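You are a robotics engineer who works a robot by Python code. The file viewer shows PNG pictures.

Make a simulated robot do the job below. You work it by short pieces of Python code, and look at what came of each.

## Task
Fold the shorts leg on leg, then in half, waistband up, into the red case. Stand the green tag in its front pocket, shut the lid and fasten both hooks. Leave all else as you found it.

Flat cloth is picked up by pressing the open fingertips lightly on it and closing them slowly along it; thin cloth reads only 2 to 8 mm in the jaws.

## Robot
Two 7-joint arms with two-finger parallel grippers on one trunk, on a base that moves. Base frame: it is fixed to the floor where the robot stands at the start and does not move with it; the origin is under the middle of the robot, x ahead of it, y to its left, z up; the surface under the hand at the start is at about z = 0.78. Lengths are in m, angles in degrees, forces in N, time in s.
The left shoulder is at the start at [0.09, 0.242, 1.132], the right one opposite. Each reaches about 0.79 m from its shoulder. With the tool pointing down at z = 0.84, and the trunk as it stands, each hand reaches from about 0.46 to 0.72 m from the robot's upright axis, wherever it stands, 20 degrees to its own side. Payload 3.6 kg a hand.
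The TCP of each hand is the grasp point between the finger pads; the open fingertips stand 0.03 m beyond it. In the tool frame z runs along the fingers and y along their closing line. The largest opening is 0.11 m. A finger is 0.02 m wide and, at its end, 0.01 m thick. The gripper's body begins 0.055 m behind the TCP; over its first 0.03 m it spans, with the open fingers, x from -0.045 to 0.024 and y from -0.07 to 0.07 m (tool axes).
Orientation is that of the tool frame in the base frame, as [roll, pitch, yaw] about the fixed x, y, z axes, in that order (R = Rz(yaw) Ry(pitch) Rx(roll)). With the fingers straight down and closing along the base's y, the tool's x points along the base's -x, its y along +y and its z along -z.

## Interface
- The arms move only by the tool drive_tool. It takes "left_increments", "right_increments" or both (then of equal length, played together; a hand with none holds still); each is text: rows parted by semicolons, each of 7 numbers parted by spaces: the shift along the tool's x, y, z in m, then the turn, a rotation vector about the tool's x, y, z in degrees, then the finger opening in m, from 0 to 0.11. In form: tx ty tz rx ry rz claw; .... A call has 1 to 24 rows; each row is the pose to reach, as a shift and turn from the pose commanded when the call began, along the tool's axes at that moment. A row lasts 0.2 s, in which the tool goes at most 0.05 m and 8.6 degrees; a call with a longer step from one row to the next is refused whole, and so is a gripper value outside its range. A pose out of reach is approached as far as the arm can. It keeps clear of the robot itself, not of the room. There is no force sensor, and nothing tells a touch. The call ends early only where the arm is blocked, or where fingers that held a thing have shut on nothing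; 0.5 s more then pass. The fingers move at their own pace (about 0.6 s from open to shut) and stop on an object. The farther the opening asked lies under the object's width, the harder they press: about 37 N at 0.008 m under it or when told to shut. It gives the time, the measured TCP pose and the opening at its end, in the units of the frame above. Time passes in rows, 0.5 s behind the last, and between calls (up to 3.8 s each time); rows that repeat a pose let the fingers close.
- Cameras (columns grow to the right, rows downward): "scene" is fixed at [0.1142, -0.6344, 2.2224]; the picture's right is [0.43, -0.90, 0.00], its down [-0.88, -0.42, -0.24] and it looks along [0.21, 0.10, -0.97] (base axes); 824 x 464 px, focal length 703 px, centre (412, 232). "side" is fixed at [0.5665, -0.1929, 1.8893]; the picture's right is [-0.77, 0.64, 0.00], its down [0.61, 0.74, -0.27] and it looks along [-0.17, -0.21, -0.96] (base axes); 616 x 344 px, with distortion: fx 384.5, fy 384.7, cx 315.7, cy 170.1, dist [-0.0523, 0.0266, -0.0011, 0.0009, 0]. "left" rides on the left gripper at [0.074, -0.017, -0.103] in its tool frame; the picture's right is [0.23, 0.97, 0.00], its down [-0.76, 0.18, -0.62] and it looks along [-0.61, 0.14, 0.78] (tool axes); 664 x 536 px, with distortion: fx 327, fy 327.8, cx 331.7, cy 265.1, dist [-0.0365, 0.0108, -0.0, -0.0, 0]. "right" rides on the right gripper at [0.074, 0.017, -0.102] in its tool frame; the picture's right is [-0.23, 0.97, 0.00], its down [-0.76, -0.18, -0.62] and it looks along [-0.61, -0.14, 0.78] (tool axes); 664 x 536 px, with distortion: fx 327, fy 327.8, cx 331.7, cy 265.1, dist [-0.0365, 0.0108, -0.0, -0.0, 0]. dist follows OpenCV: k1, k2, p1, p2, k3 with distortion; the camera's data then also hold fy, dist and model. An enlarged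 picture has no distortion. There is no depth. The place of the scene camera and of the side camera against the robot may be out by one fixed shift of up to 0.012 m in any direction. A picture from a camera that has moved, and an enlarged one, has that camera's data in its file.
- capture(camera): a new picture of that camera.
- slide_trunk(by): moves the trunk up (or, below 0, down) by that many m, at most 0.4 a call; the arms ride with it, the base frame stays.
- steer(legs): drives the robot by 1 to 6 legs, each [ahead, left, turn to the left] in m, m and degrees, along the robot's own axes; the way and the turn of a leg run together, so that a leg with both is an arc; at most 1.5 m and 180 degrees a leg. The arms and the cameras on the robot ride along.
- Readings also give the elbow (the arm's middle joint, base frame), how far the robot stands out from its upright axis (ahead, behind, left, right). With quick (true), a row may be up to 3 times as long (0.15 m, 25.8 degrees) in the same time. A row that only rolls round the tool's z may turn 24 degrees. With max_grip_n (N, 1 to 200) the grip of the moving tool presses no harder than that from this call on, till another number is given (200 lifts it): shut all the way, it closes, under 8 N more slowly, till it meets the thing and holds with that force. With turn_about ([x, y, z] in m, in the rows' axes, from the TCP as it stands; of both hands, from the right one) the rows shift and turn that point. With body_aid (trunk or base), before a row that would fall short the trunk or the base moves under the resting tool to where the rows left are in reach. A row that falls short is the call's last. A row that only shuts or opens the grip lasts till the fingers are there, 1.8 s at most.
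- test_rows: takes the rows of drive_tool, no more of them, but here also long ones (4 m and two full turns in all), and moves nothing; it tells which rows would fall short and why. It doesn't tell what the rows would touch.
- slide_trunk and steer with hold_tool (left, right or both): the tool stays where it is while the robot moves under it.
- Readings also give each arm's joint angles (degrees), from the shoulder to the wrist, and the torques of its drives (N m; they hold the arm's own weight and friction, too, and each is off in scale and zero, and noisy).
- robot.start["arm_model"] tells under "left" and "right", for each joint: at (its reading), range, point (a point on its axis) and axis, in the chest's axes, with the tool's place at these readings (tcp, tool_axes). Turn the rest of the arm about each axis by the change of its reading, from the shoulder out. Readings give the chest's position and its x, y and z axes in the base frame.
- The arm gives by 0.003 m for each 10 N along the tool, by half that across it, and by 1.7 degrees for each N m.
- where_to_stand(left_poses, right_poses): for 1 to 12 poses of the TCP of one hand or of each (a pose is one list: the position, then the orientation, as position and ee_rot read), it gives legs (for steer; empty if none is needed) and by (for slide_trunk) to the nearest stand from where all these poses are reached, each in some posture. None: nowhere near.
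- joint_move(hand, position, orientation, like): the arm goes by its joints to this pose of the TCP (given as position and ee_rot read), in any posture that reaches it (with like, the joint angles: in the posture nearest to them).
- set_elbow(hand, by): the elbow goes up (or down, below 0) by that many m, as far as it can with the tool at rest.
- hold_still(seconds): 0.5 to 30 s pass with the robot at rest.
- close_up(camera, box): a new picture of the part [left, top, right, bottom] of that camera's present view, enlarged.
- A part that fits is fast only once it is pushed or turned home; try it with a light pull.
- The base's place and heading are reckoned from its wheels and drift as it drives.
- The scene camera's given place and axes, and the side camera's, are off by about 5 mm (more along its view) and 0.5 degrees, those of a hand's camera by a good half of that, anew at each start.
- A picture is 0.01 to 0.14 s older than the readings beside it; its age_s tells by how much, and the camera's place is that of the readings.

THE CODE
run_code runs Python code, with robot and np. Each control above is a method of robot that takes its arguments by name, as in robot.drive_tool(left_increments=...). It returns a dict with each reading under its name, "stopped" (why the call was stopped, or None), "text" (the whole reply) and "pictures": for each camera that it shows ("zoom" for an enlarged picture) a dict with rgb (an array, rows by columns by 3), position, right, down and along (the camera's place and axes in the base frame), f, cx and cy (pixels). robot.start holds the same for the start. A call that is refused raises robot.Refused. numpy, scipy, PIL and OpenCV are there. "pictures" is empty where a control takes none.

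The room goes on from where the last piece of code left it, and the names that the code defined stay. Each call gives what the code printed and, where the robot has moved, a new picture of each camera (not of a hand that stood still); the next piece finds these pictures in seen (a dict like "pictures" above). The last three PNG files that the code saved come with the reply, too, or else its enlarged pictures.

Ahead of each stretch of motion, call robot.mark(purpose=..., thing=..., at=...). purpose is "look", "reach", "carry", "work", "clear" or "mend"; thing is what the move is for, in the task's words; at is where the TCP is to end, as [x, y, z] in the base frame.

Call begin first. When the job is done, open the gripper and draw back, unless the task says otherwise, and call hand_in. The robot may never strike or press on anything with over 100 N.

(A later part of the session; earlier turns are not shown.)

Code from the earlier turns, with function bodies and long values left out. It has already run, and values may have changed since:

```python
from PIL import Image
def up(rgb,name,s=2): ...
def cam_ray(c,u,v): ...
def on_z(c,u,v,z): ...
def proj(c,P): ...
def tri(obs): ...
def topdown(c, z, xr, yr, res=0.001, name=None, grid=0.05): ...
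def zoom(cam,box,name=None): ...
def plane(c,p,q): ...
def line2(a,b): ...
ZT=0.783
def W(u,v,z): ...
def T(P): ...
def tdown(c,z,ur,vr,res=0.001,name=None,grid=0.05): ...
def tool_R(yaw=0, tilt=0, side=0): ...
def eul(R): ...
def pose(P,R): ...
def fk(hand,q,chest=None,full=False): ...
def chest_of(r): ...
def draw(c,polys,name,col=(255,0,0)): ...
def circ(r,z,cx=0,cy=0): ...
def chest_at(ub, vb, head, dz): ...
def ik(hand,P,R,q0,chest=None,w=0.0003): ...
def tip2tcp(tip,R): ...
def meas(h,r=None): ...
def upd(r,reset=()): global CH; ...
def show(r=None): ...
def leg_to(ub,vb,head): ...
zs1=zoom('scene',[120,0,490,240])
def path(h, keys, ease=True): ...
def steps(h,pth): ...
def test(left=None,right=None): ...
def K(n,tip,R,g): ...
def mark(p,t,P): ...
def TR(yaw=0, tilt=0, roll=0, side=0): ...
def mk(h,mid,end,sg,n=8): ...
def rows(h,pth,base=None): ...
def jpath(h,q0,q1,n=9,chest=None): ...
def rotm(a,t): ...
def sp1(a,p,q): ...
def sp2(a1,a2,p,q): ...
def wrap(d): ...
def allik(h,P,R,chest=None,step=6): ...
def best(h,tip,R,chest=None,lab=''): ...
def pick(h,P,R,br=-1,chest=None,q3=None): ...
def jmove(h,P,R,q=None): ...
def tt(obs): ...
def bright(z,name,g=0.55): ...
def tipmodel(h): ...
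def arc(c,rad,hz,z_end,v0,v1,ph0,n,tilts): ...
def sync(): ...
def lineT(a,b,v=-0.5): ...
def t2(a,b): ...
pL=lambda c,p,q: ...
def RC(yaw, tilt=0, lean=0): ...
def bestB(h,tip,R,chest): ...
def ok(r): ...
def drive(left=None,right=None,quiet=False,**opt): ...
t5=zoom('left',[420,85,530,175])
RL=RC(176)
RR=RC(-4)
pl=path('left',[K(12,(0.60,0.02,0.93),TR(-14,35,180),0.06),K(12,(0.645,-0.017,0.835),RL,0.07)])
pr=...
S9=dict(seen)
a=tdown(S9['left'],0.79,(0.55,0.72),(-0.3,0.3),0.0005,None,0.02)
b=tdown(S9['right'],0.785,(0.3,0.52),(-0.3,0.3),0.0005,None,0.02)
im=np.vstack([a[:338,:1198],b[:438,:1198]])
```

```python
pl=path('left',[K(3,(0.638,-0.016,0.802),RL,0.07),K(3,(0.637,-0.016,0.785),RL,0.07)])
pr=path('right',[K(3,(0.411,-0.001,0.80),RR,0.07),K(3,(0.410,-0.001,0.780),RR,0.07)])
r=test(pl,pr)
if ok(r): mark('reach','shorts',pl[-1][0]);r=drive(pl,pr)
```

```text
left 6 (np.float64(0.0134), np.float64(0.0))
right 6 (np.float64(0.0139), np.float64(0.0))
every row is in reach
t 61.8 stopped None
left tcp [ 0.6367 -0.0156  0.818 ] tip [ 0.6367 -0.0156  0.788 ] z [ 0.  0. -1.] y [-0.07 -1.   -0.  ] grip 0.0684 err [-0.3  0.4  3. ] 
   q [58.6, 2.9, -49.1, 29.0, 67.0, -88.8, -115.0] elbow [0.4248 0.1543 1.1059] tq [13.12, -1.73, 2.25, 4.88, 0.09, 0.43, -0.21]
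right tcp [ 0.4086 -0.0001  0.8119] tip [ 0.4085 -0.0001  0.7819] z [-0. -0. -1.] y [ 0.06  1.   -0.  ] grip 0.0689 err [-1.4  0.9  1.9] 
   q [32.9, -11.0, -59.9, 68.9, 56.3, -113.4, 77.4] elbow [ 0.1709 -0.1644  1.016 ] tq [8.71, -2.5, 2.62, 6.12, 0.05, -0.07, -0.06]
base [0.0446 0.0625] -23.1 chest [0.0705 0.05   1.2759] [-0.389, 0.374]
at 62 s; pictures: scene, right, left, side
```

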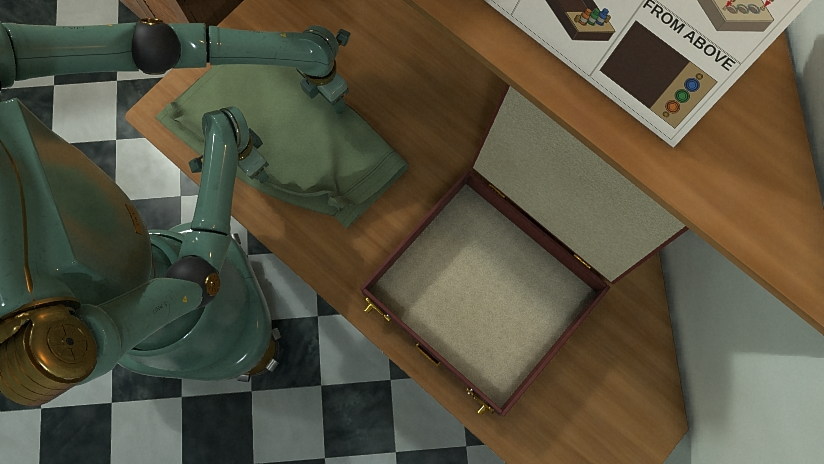

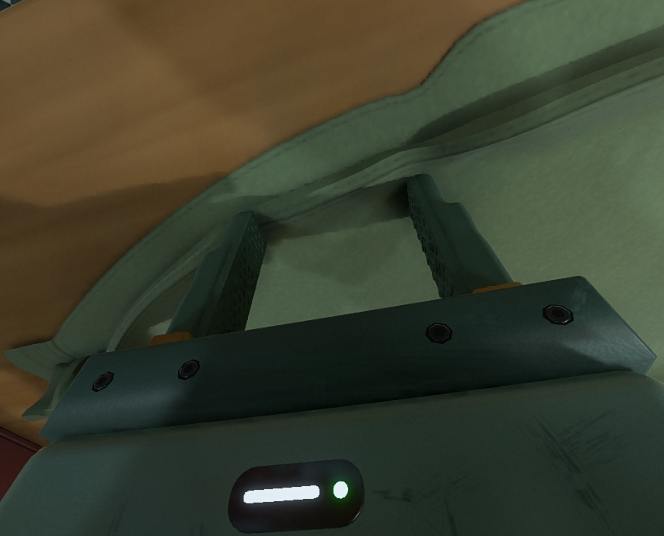

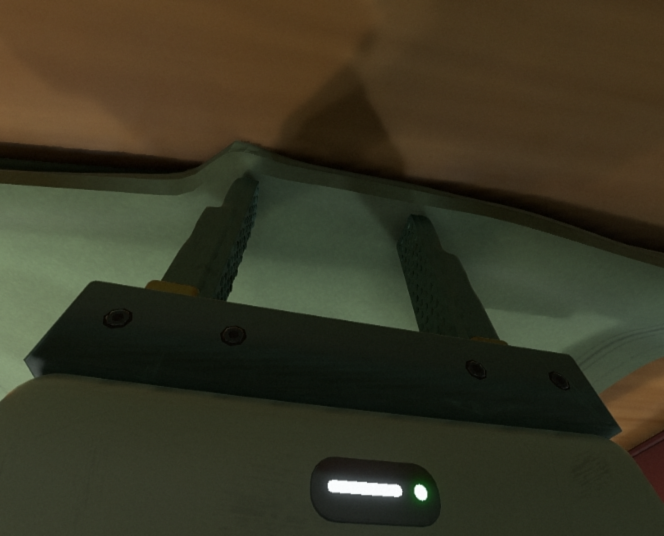

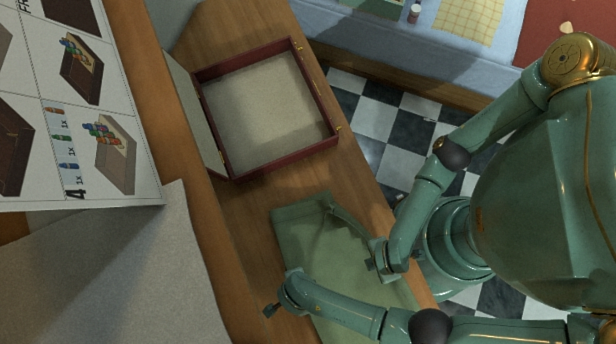

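```python
pl=path('left',[K(1,(0.637,-0.016,0.7845),RL,0.066),K(8,(0.637,-0.016,0.7845),RL,0.018),K(1,(0.637,-0.016,0.7845),RL,0.0),K(2,(0.637,-0.016,0.7845),RL,0.0)])
pr=path('right',[K(1,(0.410,-0.001,0.7785),RR,0.066),K(8,(0.410,-0.001,0.7785),RR,0.018),K(1,(0.410,-0.001,0.7785),RR,0.0),K(2,(0.410,-0.001,0.7785),RR,0.0)])
r=drive(pl,pr)
```

```text
t 66.6 stopped None
left tcp [ 0.6369 -0.0167  0.8191] tip [ 0.6371 -0.0168  0.7891] z [ 0.01 -0.   -1.  ] y [-0.07 -1.    0.  ] grip 0.0078 err [-0.1 -0.7  4.6] 
   q [58.1, 3.3, -49.2, 30.6, 66.7, -89.1, -114.2] elbow [0.4242 0.157  1.104 ] tq [12.96, -1.09, 2.48, 3.36, -0.04, 0.27, -0.29]
right tcp [0.4094 0.0001 0.8114] tip [0.4096 0.0001 0.7814] z [ 0.  0. -1.] y [0.07 1.   0.  ] grip 0.0039 err [-0.6  1.1  2.9] 
   q [32.9, -11.1, -59.8, 68.7, 56.0, -113.0, 77.4] elbow [ 0.1707 -0.1633  1.0161] tq [8.7, -1.88, 2.52, 4.93, -0.09, -0.3, -0.02]
base [0.0446 0.0625] -23.200000000000003 chest [0.0702 0.05   1.2758] [-0.389, 0.374]
at 67 s; pictures: scene, right, left, side
```

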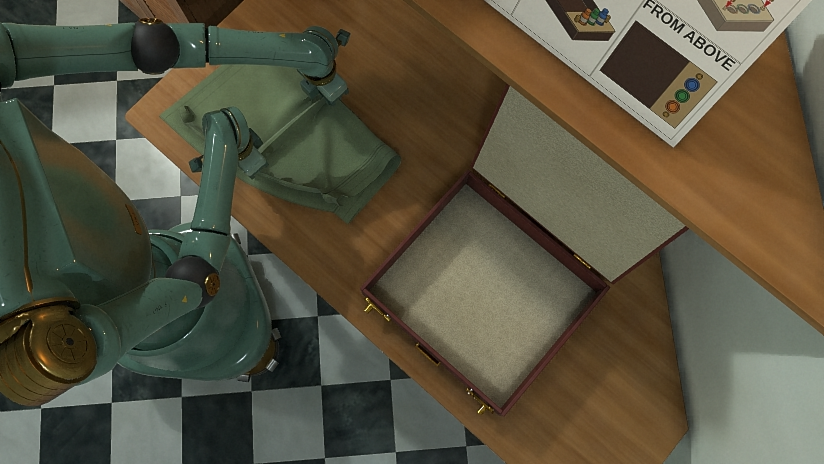

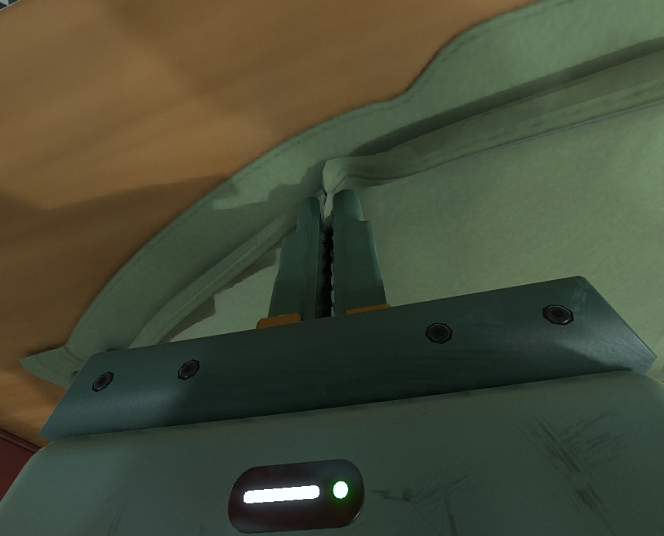

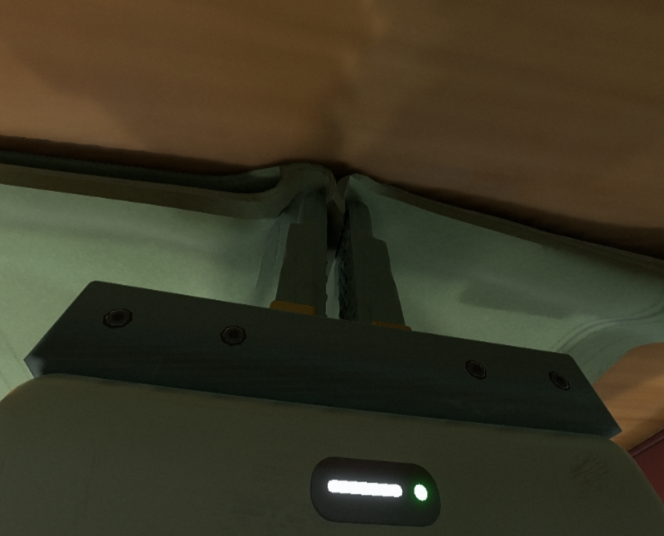

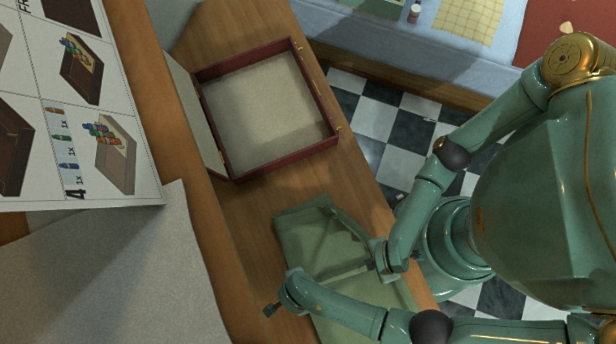

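```python
S10=dict(seen)
b=tdown(S10['right'],0.781,(0.33,0.47),(-0.15,0.15),0.00025,None,0.01);Image.fromarray((255*(b/255.)**0.7).astype(np.uint8)).save('a.png')
zz=zoom('scene',[110,10,430,250]);tdown(zz,0.79,(0.28,0.75),(-0.32,0.32),0.0006,'b.png')
z=zoom('left',[230,120,450,300]);bright(z,'c.png')
```

```text
at 67 s; pictures: a.png, b.png, c.png
```

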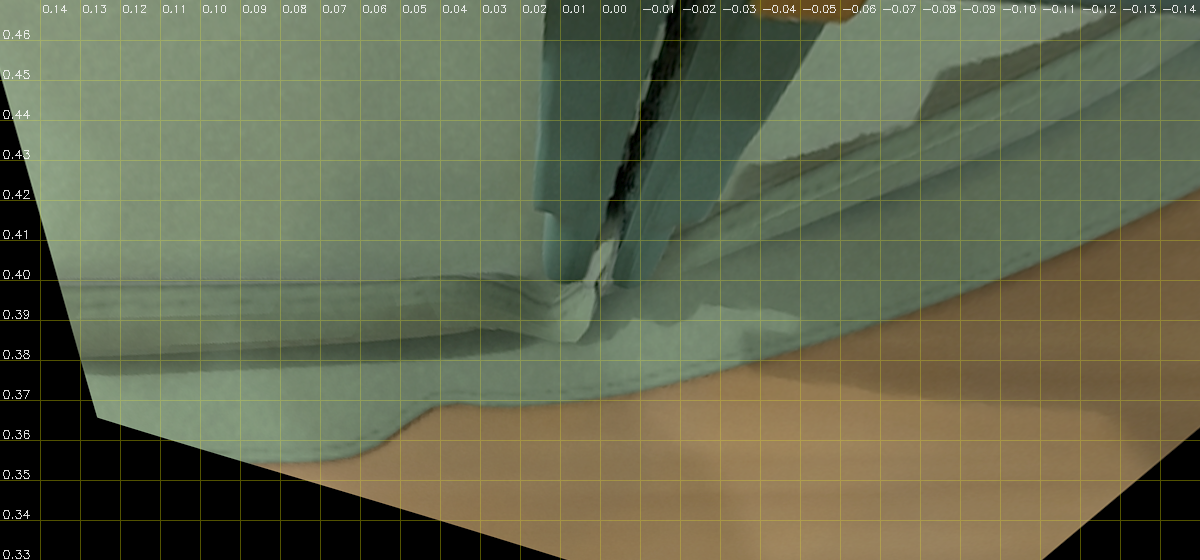

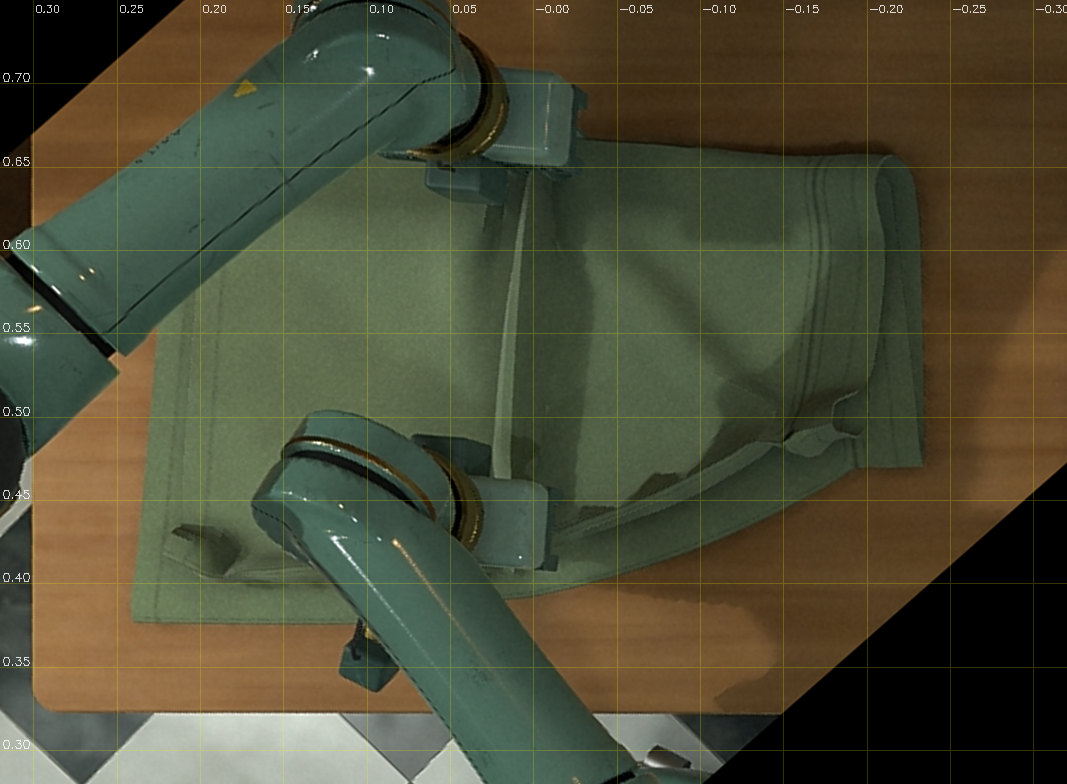

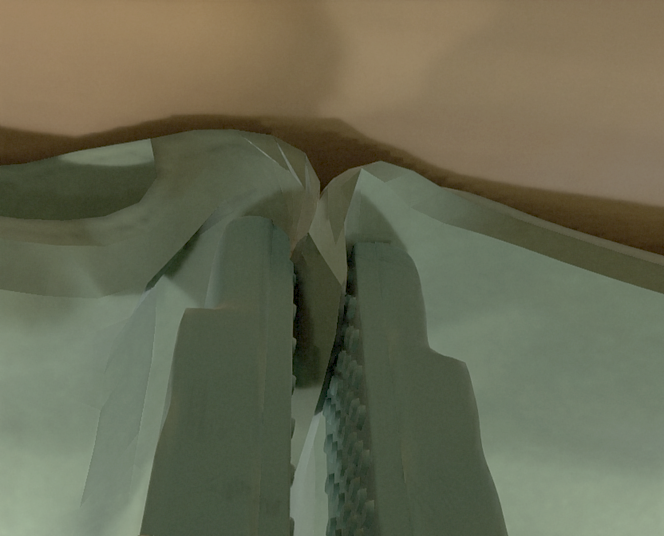

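```python
RR2=RC(7,6)
pr=path('right',[K(1,(0.410,-0.001,0.790),RR,0.018),K(3,(0.392,0.0,0.798),RC(3,4),0.064),K(2,(0.387,0.0,0.792),RR2,0.064),K(3,(0.387,0.0,0.776),RR2,0.064)])
r=test(None,pr)
if ok(r): mark('mend','shorts',pr[-1][0]);r=drive(None,pr)
```

```text
right 9 (np.float64(0.0115), np.float64(2.69))
every row is in reach
t 69.0 stopped None
left tcp [ 0.6384 -0.018   0.8212] tip [ 0.6388 -0.0182  0.7912] z [ 0.01 -0.01 -1.  ] y [-0.07 -1.    0.01] grip 0.006 err [ 1.4 -2.   6.7] 
   q [58.3, 3.4, -49.2, 30.7, 66.7, -88.8, -114.4] elbow [0.4252 0.1572 1.1051] tq [9.82, -1.86, 1.28, 2.14, 0.11, -0.31, -0.28]
right tcp [0.3821 0.0001 0.8088] tip [0.3853 0.0004 0.779 ] z [ 0.11  0.01 -0.99] y [-0.13  0.99 -0.  ] grip 0.064 err [-1.8  0.1  3. ] 
   q [29.1, -4.3, -65.3, 81.0, 52.4, -110.1, 70.5] elbow [ 0.1416 -0.1894  0.9979] tq [8.25, -1.66, 3.04, 5.34, -0.25, -0.02, -0.06]
base [0.0446 0.0625] -23.200000000000003 chest [0.07   0.0496 1.2756] [-0.389, 0.374]
at 69 s; pictures: scene, right, side
```

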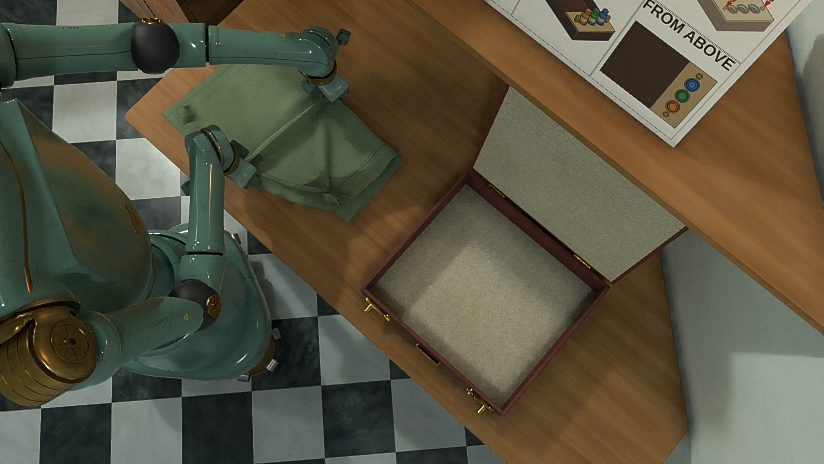

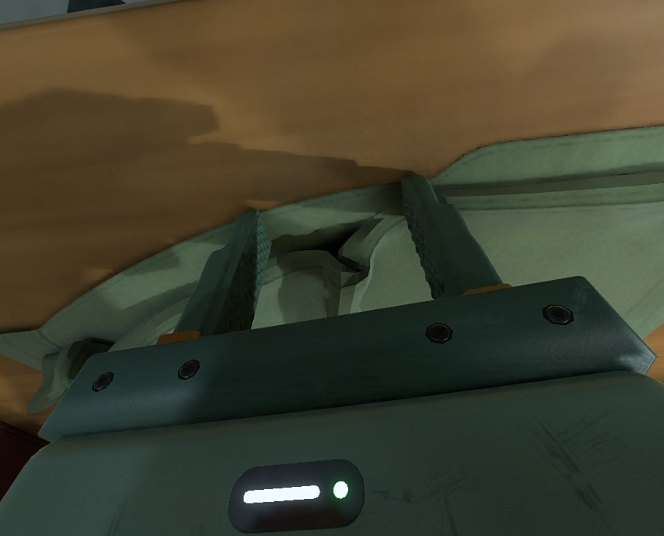

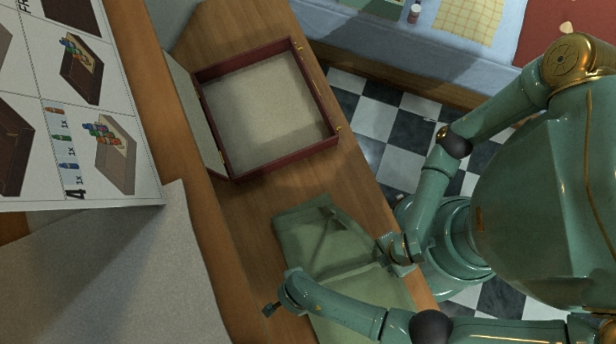

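```python
z=zoom('right',[215,140,475,330]);bright(z,'a.png',0.7)
```

```text
at 69 s; pictures: a.png
```

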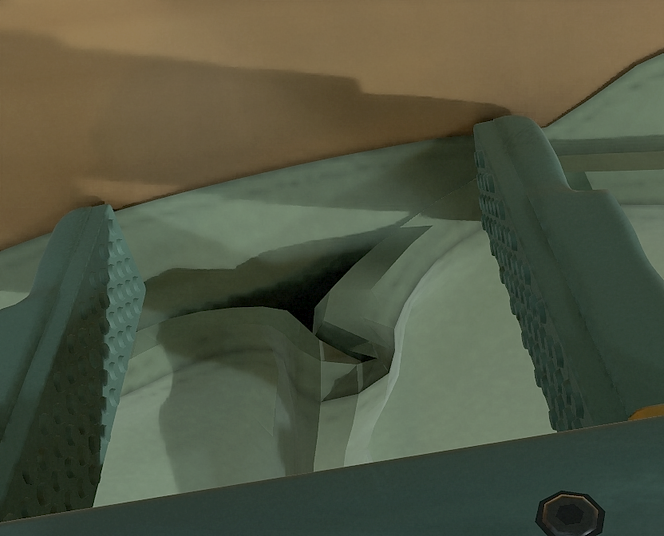

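```python
pr=path('right',[K(1,(0.3875,0.0,0.775),RR2,0.06),K(7,(0.389,0.0,0.775),RR2,0.018),K(1,(0.389,0.0,0.775),RR2,0.0),K(1,(0.389,0.0,0.775),RR2,0.0)])
r=drive(None,pr)
z=zoom('right',[215,140,475,330]);bright(z,'a.png',0.7)
```

```text
t 73.1 stopped None
left tcp [ 0.6384 -0.0185  0.8211] tip [ 0.6388 -0.0188  0.7911] z [ 0.01 -0.01 -1.  ] y [-0.07 -1.    0.01] grip 0.0052 err [ 1.4 -2.5  6.6] 
   q [58.2, 3.5, -49.1, 31.1, 66.7, -89.0, -114.3] elbow [0.425  0.1572 1.1041] tq [9.69, -0.64, 1.48, 2.11, -0.07, -0.53, -0.19]
right tcp [0.385  0.0017 0.8091] tip [0.3882 0.0018 0.7793] z [ 0.11  0.   -0.99] y [-0.12  0.99 -0.01] grip 0.0039 err [-0.9  1.7  4.3] 
   q [30.2, -4.6, -66.3, 80.3, 52.9, -109.9, 71.6] elbow [ 0.1471 -0.1898  1.    ] tq [6.99, -0.86, 2.63, 3.5, -0.13, -0.18, -0.01]
base [0.0446 0.0625] -23.200000000000003 chest [0.0701 0.0493 1.275 ] [-0.389, 0.374]
at 73 s; pictures: scene, right, side, a.png
```

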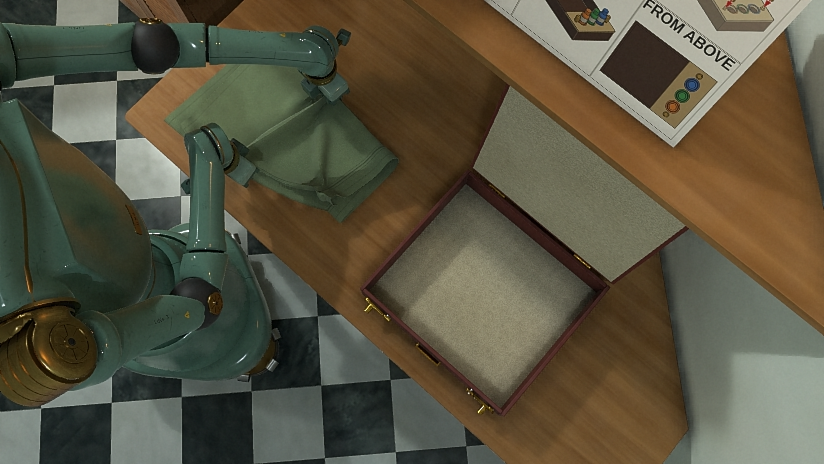

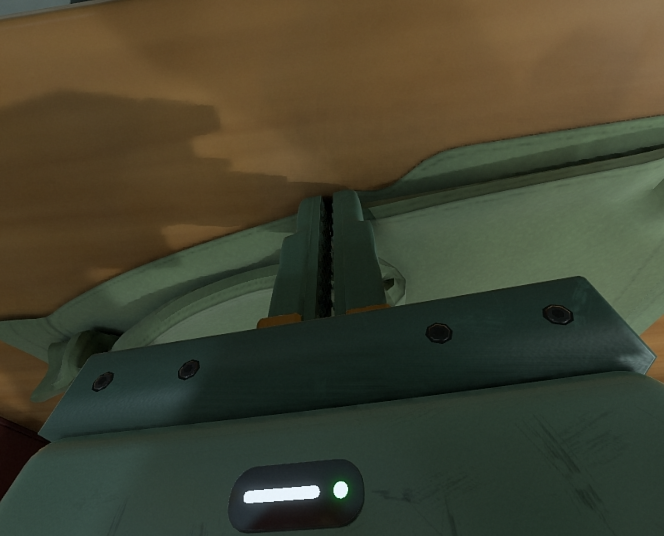

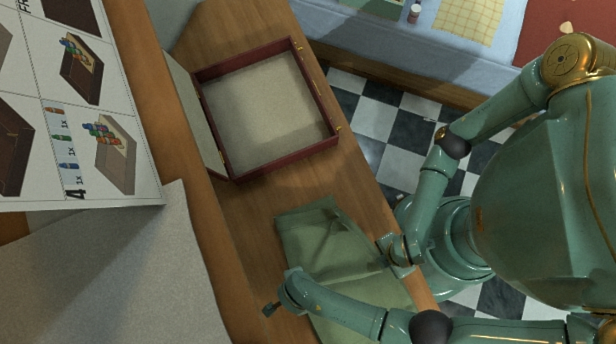

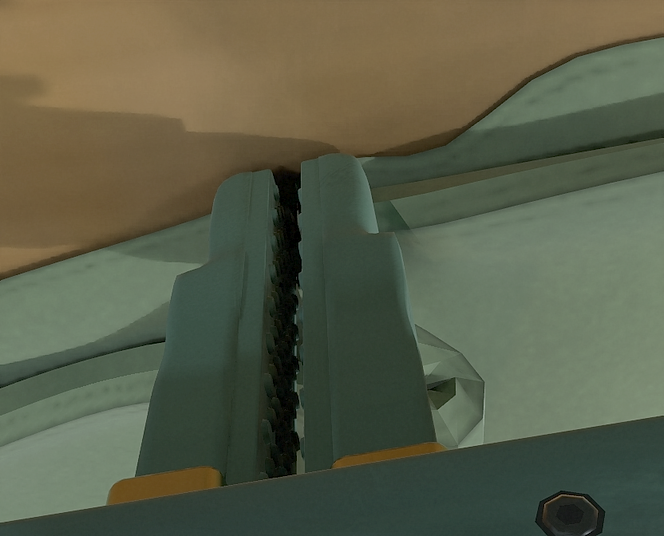

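```python
pl=path('left',[K(3,(0.637,-0.017,0.805),RL,0),K(5,(0.635,-0.017,0.885),RL,0)])
pr=path('right',[K(3,(0.389,0.001,0.797),RR2,0),K(5,(0.389,0.001,0.877),RC(4,3),0)])
r=test(pl,pr)
if ok(r): mark('work','shorts',pl[-1][0]);r=drive(pl,pr)
zz=zoom('scene',[110,10,430,250],'a.png');z=zoom('side',[260,170,470,344],'b.png')
```

```text
left 8 (np.float64(0.0208), np.float64(0.0))
right 8 (np.float64(0.0205), np.float64(0.85))
every row is in reach
t 75.4 stopped None
left tcp [ 0.6348 -0.0167  0.9154] tip [ 0.6349 -0.0167  0.8854] z [ 0. -0. -1.] y [-0.07 -1.    0.  ] grip 0.0044 err [-0.2  0.3  0.4] 
   q [57.4, 11.0, -44.4, 57.1, 78.7, -116.5, -93.5] elbow [0.4387 0.1975 1.1029] tq [17.31, -1.48, 4.34, 5.84, 0.02, -0.03, -0.22]
right tcp [0.3874 0.0013 0.9076] tip [0.389  0.0014 0.8776] z [ 0.05  0.   -1.  ] y [-0.07  1.   -0.  ] grip 0.0039 err [0.  0.3 0.6] 
   q [30.6, -9.6, -56.7, 92.2, 73.5, -144.6, 92.5] elbow [ 0.1596 -0.1684  1.0079] tq [9.76, -3.94, 3.3, 7.38, 0.15, -0.01, 0.03]
base [0.0446 0.0625] -23.200000000000003 chest [0.0717 0.0496 1.2751] [-0.389, 0.374]
at 76 s; pictures: scene, right, left, side, a.png, b.png
```

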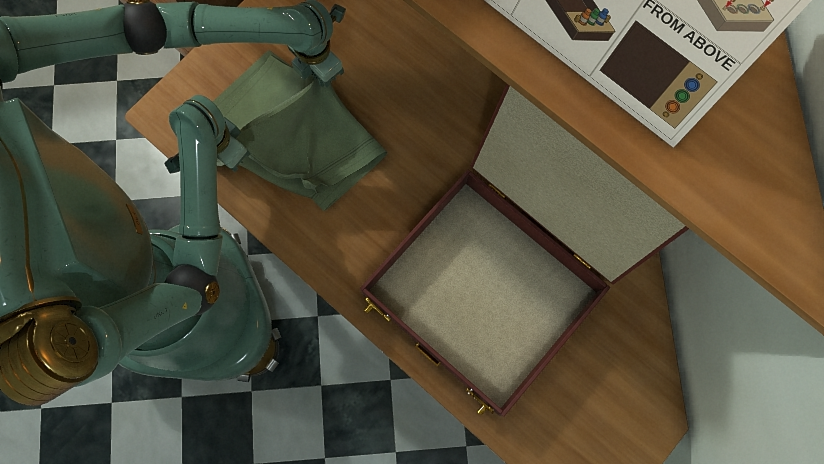

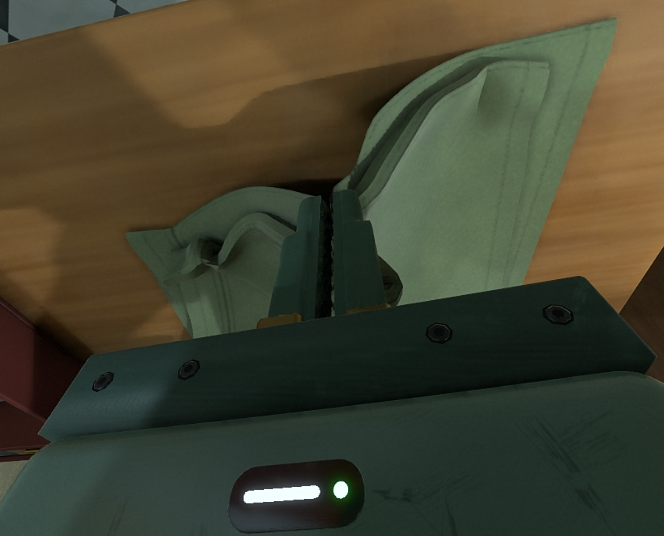

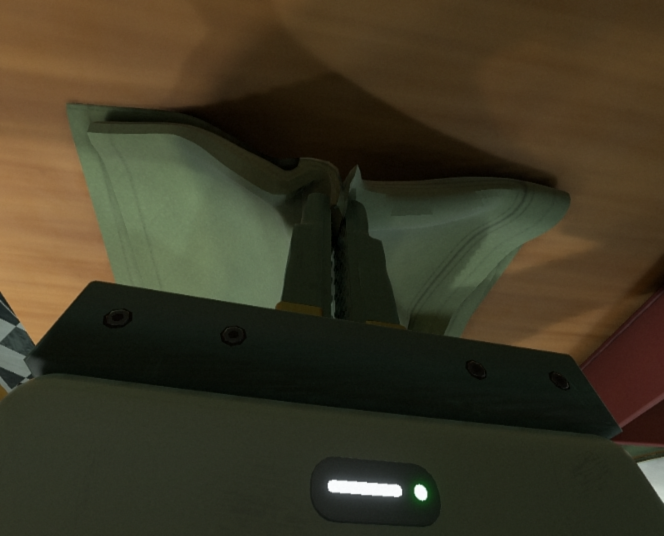

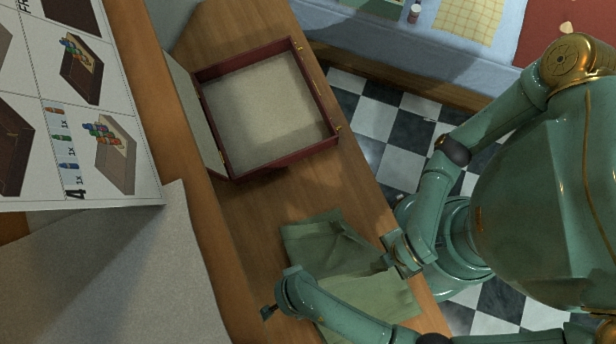

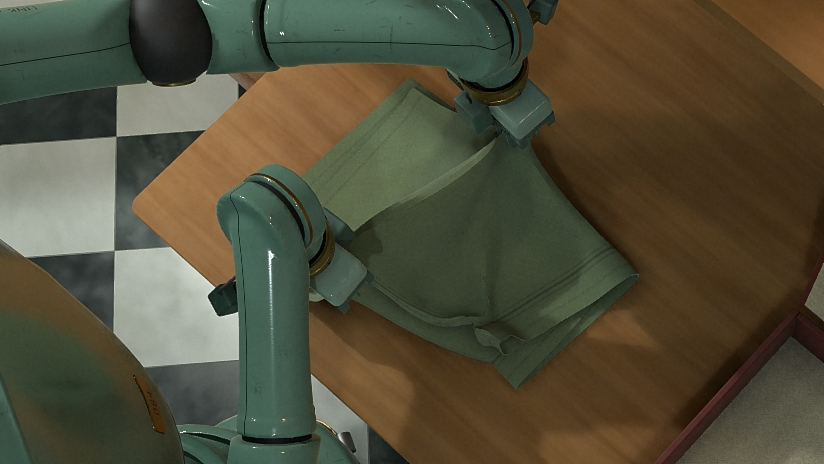

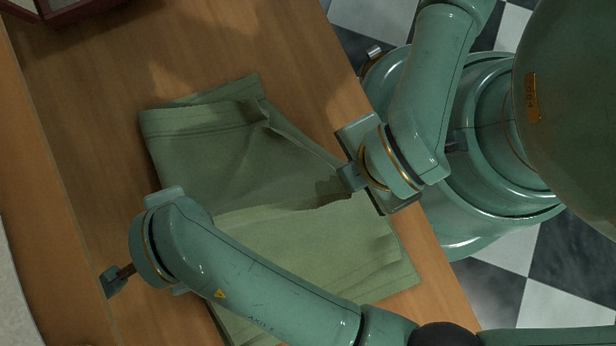

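```python
def pair(c,ang,z,tilt=0,d=0.245,gl=0,gr=0,dy=4,dz=0.008):
    e=np.array([np.cos(np.radians(ang)),np.sin(np.radians(ang))]);c=np.array(c)
    return ((*(c+e*d/2),z+dz/2),RC(ang+180,tilt),gl),((*(c-e*d/2),z-dz/2),RC(ang+dy,tilt),gr)
def pairpath(keys):
    L=[];R=[]
    for n,(l,r) in keys: L.append(K(n,*l));R.append(K(n,*r))
    return path('left',L),path('right',R)
pl,pr=pairpath([(6,pair((0.51,-0.008),-4,1.01,dy=6)),(4,pair((0.495,-0.025),12,1.07)),(4,pair((0.49,-0.06),32,1.105)),(4,pair((0.49,-0.10),52,1.122)),(5,pair((0.49,-0.143),72,1.125))])
r=test(pl,pr)
for i in range(0,len(pl),3): print(T(pl[i][0]),T(pr[i][0]),np.linalg.norm(pl[i][0]-pr[i][0]).round(4))
```

```text
left 23 (np.float64(0.0248), np.float64(5.0))
right 23 (np.float64(0.0248), np.float64(5.0))
every row is in reach
[ 0.6349 -0.017   0.9398] [0.3876 0.001  0.9317] 0.2481
[ 0.6337 -0.0168  1.0063] [0.3878 0.0008 0.9983] 0.2467
[ 0.6299 -0.0141  1.0611] [ 0.3858 -0.0047  1.0531] 0.2444
[0.6148 0.0005 1.104 ] [ 0.3752 -0.0505  1.096 ] 0.2451
[0.5997 0.0046 1.1324] [ 0.3822 -0.1059  1.1244] 0.244
[0.5803 0.0021 1.1498] [ 0.3987 -0.1624  1.1418] 0.2452
[ 0.5581 -0.0067  1.157 ] [ 0.4219 -0.2111  1.149 ] 0.2457
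[ 0.5355 -0.0207  1.1589] [ 0.4445 -0.2492  1.1509] 0.2461
at 76 s; pictures: scene, side
```

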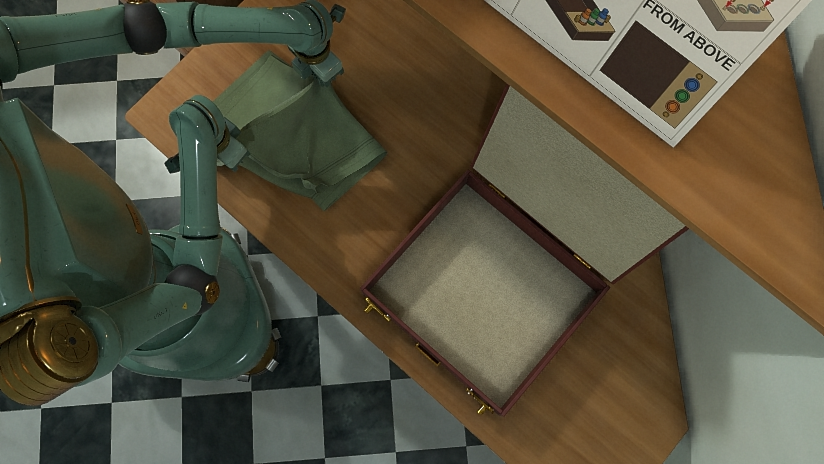

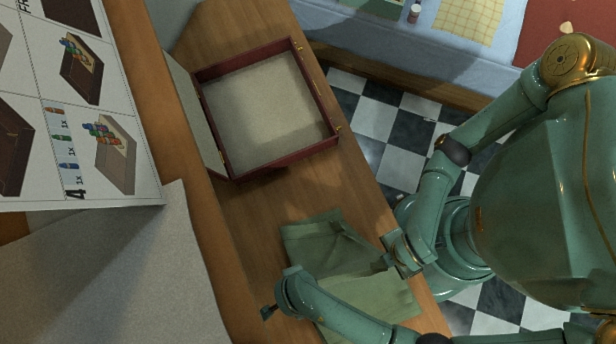

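```python
pl,pr=pairpath([(6,pair((0.507,-0.008),-4,1.0,dy=6)),(4,pair((0.493,-0.025),14,1.04)),(4,pair((0.485,-0.06),34,1.075)),(4,pair((0.485,-0.10),54,1.11)),(5,pair((0.49,-0.143),72,1.125))])
r=test(pl,pr)
if ok(r): mark('carry','shorts',pl[-1][0]);r=drive(pl,pr)
zz=zoom('scene',[130,20,430,250],'a.png');z=zoom('side',[260,170,470,344],'b.png')
```

```text
left 23 (np.float64(0.0249), np.float64(5.0))
right 23 (np.float64(0.0249), np.float64(5.0))
every row is in reach
t 80.6 stopped None
left tcp [ 0.528  -0.0265  1.1587] tip [ 0.528  -0.0266  1.1287] z [ 0. -0. -1.] y [ 0.95 -0.31  0.  ] grip 0.0039 err [ 0.1 -0.  -0.3] 
   q [96.1, 27.0, -78.5, 93.4, 137.3, -127.3, 27.2] elbow [0.4975 0.256  1.2879] tq [16.13, -1.12, 8.32, 0.42, 0.11, -0.3, -0.2]
right tcp [ 0.4525 -0.2597  1.1508] tip [ 0.4526 -0.2597  1.1208] z [ 0.  0. -1.] y [-0.97  0.25 -0.  ] grip 0.0036 err [ 0.4 -0.2 -0.2] 
   q [87.7, 26.7, -67.7, 89.2, 137.1, -139.9, 15.2] elbow [ 0.2158 -0.4011  1.2511] tq [17.56, 2.15, 8.59, 1.65, -0.23, -0.16, -0.03]
base [0.0446 0.0625] -23.200000000000003 chest [0.0721 0.049  1.2759] [-0.389, 0.374]
at 81 s; pictures: scene, right, left, side, a.png, b.png
```

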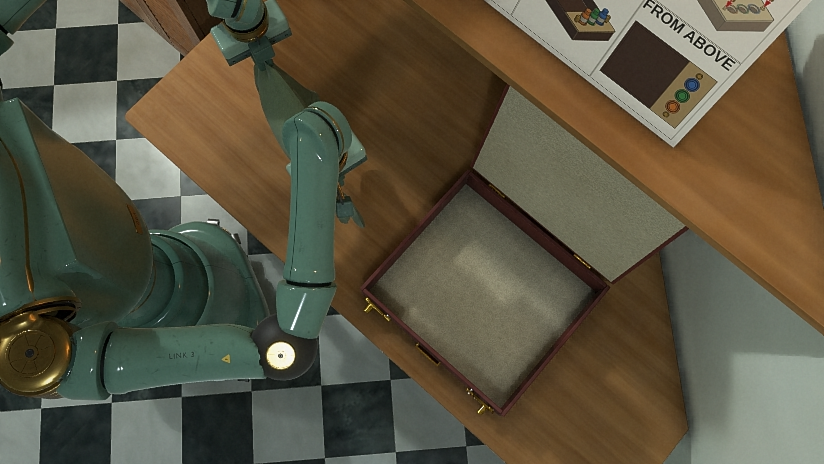

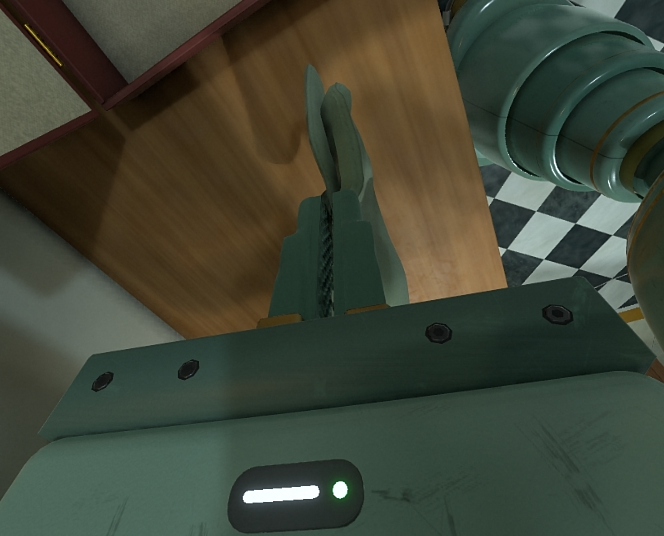

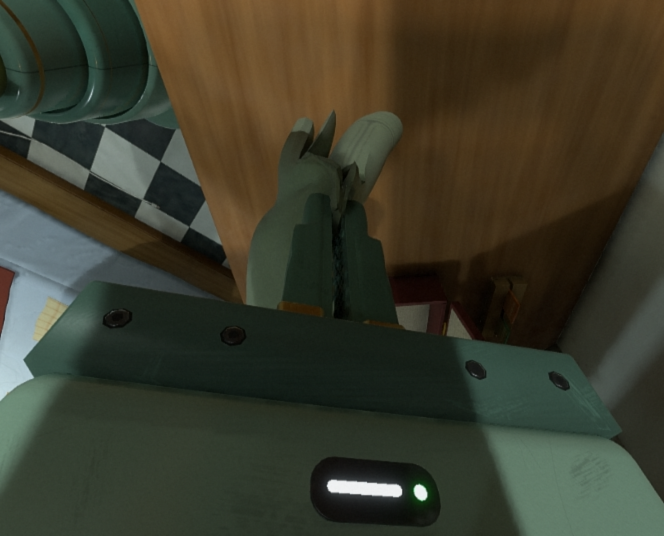

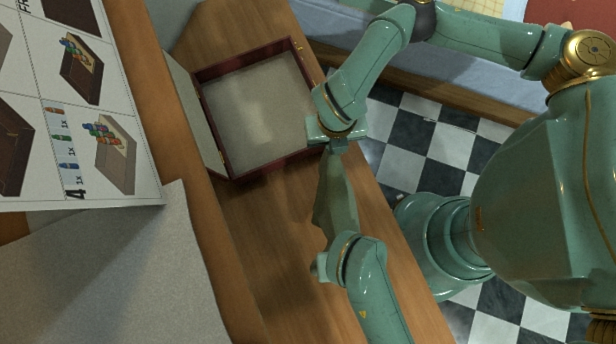

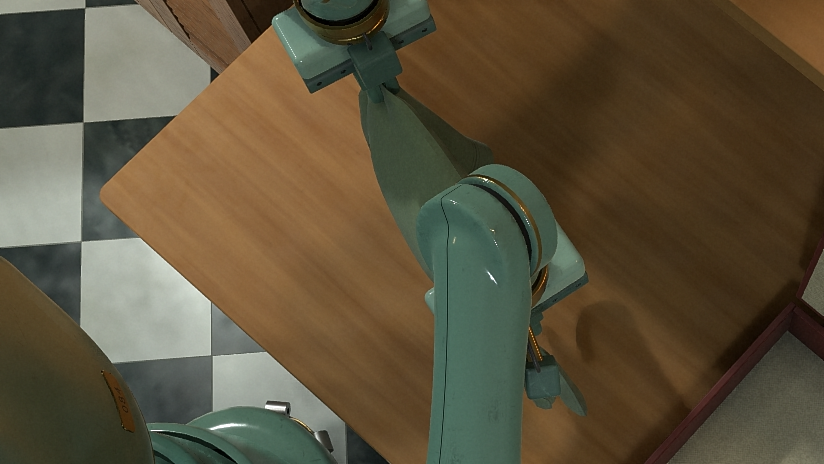

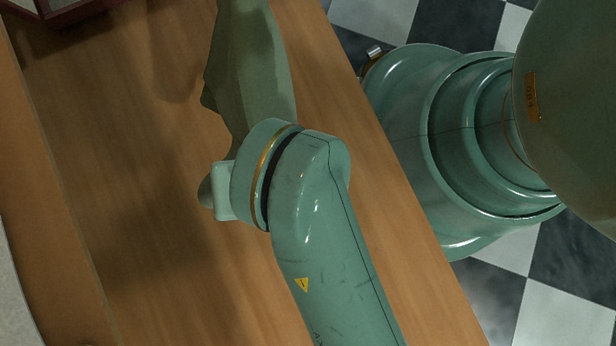

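```python
S11=dict(seen)
def shifted(c,du,dv,dz=0):
    c2=dict(c);c2['position']=np.array(c['position'])+W(du,dv,dz);return c2
scs=shifted(zz,-0.018,-0.012)
print('hem outer',tt([(S11['right'],310,65),(scs,586,416)]))
for zq in(0.88,0.90,0.92): print(zq,'hem outer',T(on_z(S11['right'],310,65,zq)),'waist fold',T(on_z(S11['left'],388,113,zq)),'hem inner',T(on_z(S11['left'],333,111,zq)),T(on_z(S11['left'],303,117,zq)))
print('case BL rim, FL',T(on_z(S11['right'],103,108,0.857)))
print(leg_to(0.05,-0.50,-5))
```

```text
hem outer (array([ 0.4603, -0.2962,  0.8745]), array([0.0026, 0.0026]))
0.88 hem outer [ 0.4572 -0.2959  0.88  ] waist fold [ 0.5877 -0.0486  0.88  ] hem inner [ 0.528  -0.0415  0.88  ] [ 0.4946 -0.0448  0.88  ]
0.9 hem outer [ 0.455  -0.2975  0.9   ] waist fold [ 0.5849 -0.0434  0.9   ] hem inner [ 0.5283 -0.0367  0.9   ] [ 0.4967 -0.0399  0.9   ]
0.92 hem outer [ 0.4529 -0.2992  0.92  ] waist fold [ 0.5821 -0.0383  0.92  ] hem inner [ 0.5286 -0.032   0.92  ] [ 0.4988 -0.0349  0.92  ]
case BL rim, FL [ 0.689  -0.3678  0.857 ]
[0.14287765258070984, -0.5465451945147467, 18.200000000000003]
at 81 s; pictures: none, as the robot has not moved
```

```python
mark('carry','shorts',W(0.54,-0.43,1.159))
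r=robot.steer(legs=[leg_to(0.05,-0.50,-5)]);upd(r);sync();show()
```

```text
t 84.5 stopped None
left tcp [ 0.5398 -0.4114  1.1587] tip [ 0.5399 -0.4116  1.1287] z [ 0.   -0.01 -1.  ] y [1.   0.01 0.  ] grip 0.0039 err [0. 0. 0.] 
   q [96.0, 27.0, -78.5, 93.4, 137.3, -127.3, 27.1] elbow [ 0.4206 -0.154   1.288 ] tq [15.83, -0.48, 7.95, 1.19, -0.08, -0.13, -0.16]
right tcp [ 0.5424 -0.6565  1.1507] tip [ 0.5424 -0.6565  1.1207] z [-0. -0. -1.] y [-1.   -0.08  0.  ] grip 0.0036 err [0. 0. 0.] 
   q [87.7, 26.6, -67.8, 89.2, 137.2, -140.0, 15.0] elbow [ 0.3642 -0.8671  1.251 ] tq [17.9, 1.88, 8.5, 1.38, -0.19, -0.22, -0.04]
base [ 0.0558 -0.4827] -4.5 chest [ 0.0834 -0.4856  1.276 ] [-0.389, 0.374]
at 85 s; pictures: scene, right, left, side
```

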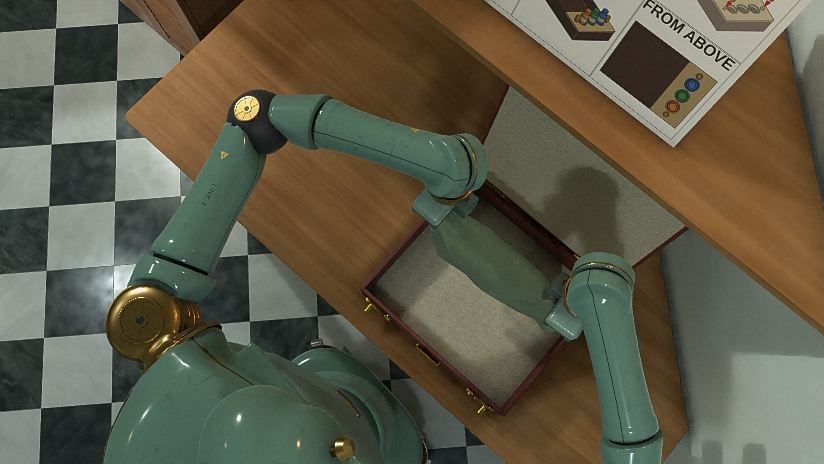

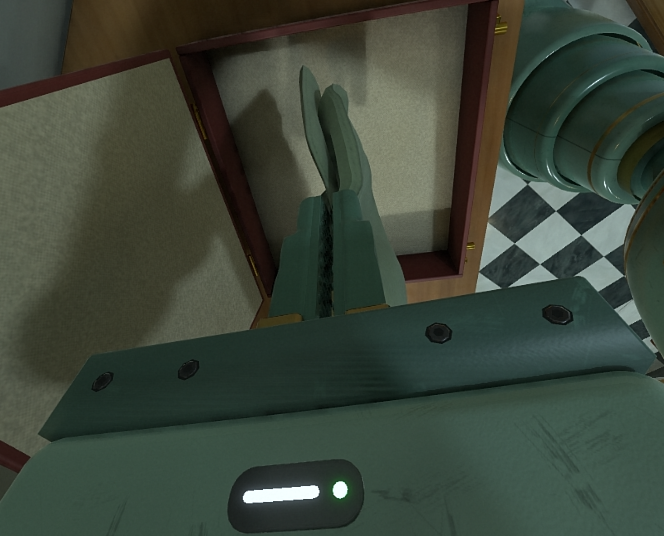

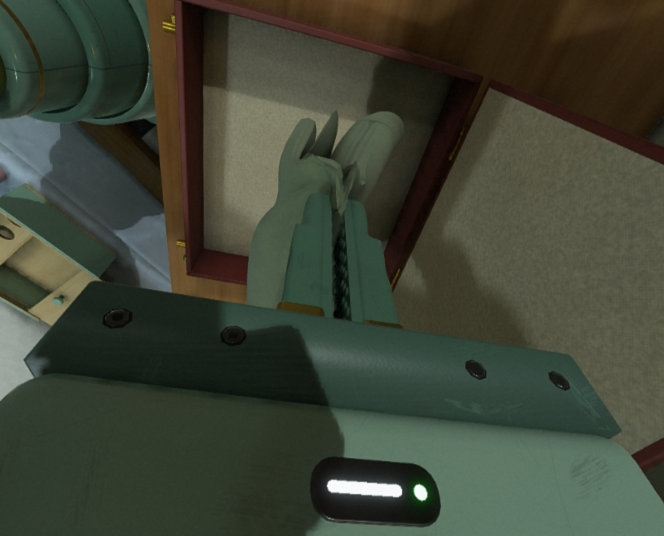

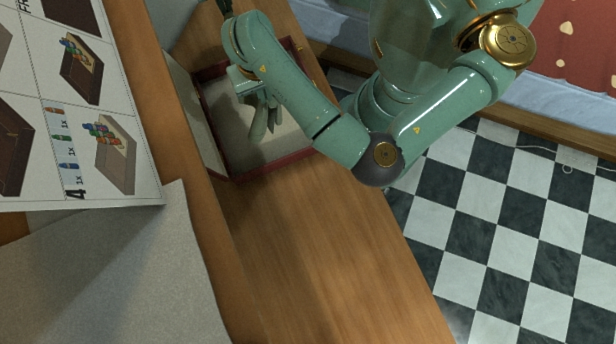

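```python
S12=dict(seen)
a=tdown(S12['left'],0.858,(0.33,0.76),(-0.78,-0.32),0.0008,None,0.02);b=tdown(S12['right'],0.858,(0.33,0.76),(-0.78,-0.32),0.0008,None,0.02)
im=np.hstack([a,b]);Image.fromarray((255*(im/255.)**0.7).astype(np.uint8)).save('a.png')
L,Rr=S12['left'],S12['right']
print('FR inner',tt([(L,190,272),(Rr,493,0)]))
print('FL outer',tt([(L,175,0),(Rr,464,275)]))
print('knob R',tt([(L,177,244),(Rr,507,26)]),'knob L',tt([(L,164,25),(Rr,474,246)]))
print('hinge L',tt([(L,456,146),(Rr,252,262)]),'hinge R',tt([(L,397,275),(Rr,200,122)]))
z=zoom('side',[215,60,325,160],'b.png')
z2=zoom('scene',[400,170,620,370],'c.png')
```

```text
FR inner (array([ 0.3802, -0.7162,  0.8623]), array([0.0009, 0.0009]))
FL outer (array([ 0.3719, -0.3683,  0.8577]), array([0.0008, 0.0008]))
knob R (array([ 0.3499, -0.6906,  0.8304]), array([0.001, 0.001])) knob L (array([ 0.3468, -0.3961,  0.822 ]), array([0., 0.]))
hinge L (array([ 0.7038, -0.4357,  0.8488]), array([0.0026, 0.0026])) hinge R (array([ 0.7032, -0.649 ,  0.8539]), array([0.0044, 0.0044]))
at 85 s; pictures: a.png, b.png, c.png
```

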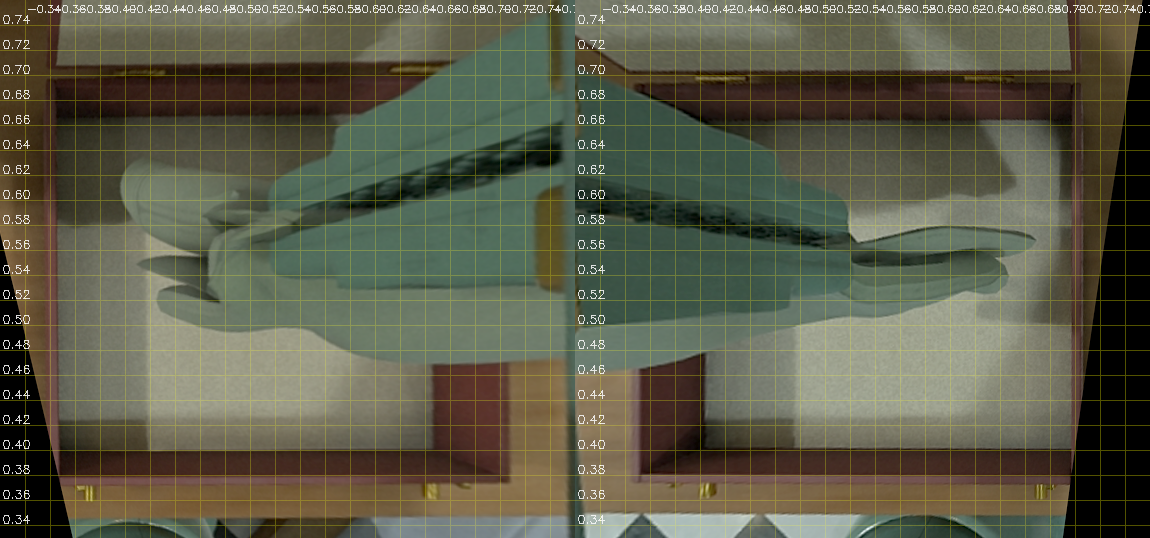

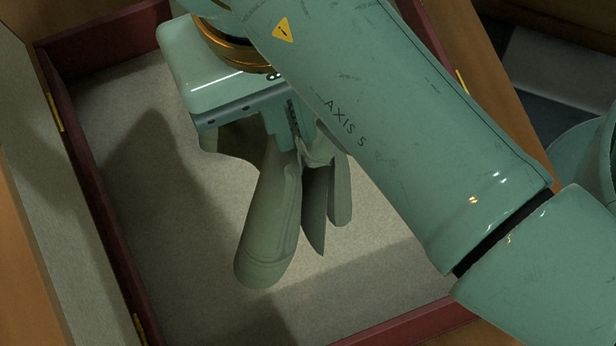

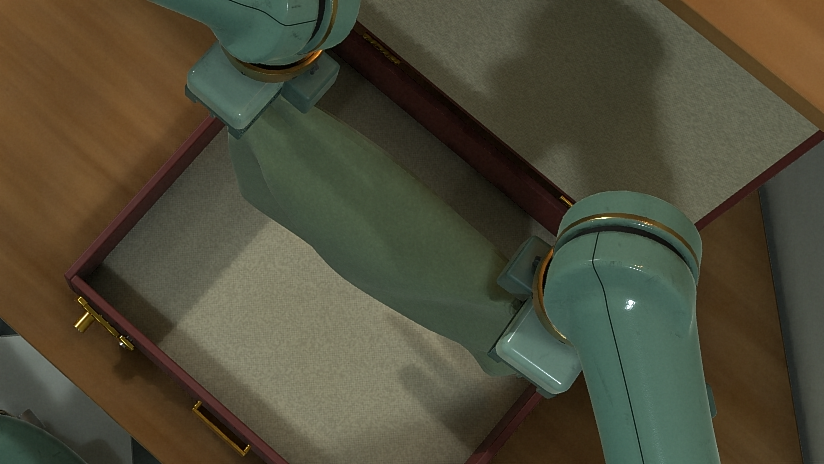

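```python
vc=-0.533
pl,pr=pairpath([(5,pair((0.58,vc),90,1.062,8)),(5,pair((0.665,vc),90,1.045,15)),(3,pair((0.637,vc),90,1.015,15)),(5,pair((0.575,vc),90,0.96,17))])
r=test(pl,pr)
if ok(r): mark('carry','shorts',pl[-1][0]);r=drive(pl,pr)
z=zoom('side',[185,40,345,190],'a.png');z2=zoom('scene',[380,150,620,400],'b.png')
```

```text
left 18 (np.float64(0.0219), np.float64(1.56))
right 18 (np.float64(0.022), np.float64(1.61))
every row is in reach
t 89.1 stopped None
left tcp [ 0.5657 -0.4109  0.9929] tip [ 0.5743 -0.411   0.9642] z [ 0.29 -0.   -0.96] y [0.96 0.   0.29] grip 0.0039 err [-0.6 -0.4  0.2] 
   q [69.4, 28.2, -75.5, 99.3, 87.7, -109.1, 16.4] elbow [ 0.3943 -0.1449  1.159 ] tq [14.71, -1.38, 7.47, 3.02, -0.32, -0.42, -0.19]
right tcp [ 0.5665 -0.6557  0.9849] tip [ 0.5751 -0.6558  0.9562] z [ 0.29 -0.01 -0.96] y [-0.96 -0.07 -0.29] grip 0.0036 err [ 0.2 -0.2  0.2] 
   q [55.7, 24.7, -55.6, 95.4, 81.6, -117.2, -6.9] elbow [ 0.3129 -0.8558  1.104 ] tq [16.22, 1.83, 7.55, 4.39, -0.37, -0.19, -0.07]
base [ 0.0558 -0.4824] -4.5 chest [ 0.0833 -0.486   1.2765] [-0.389, 0.374]
at 89 s; pictures: scene, right, left, side, a.png, b.png
```

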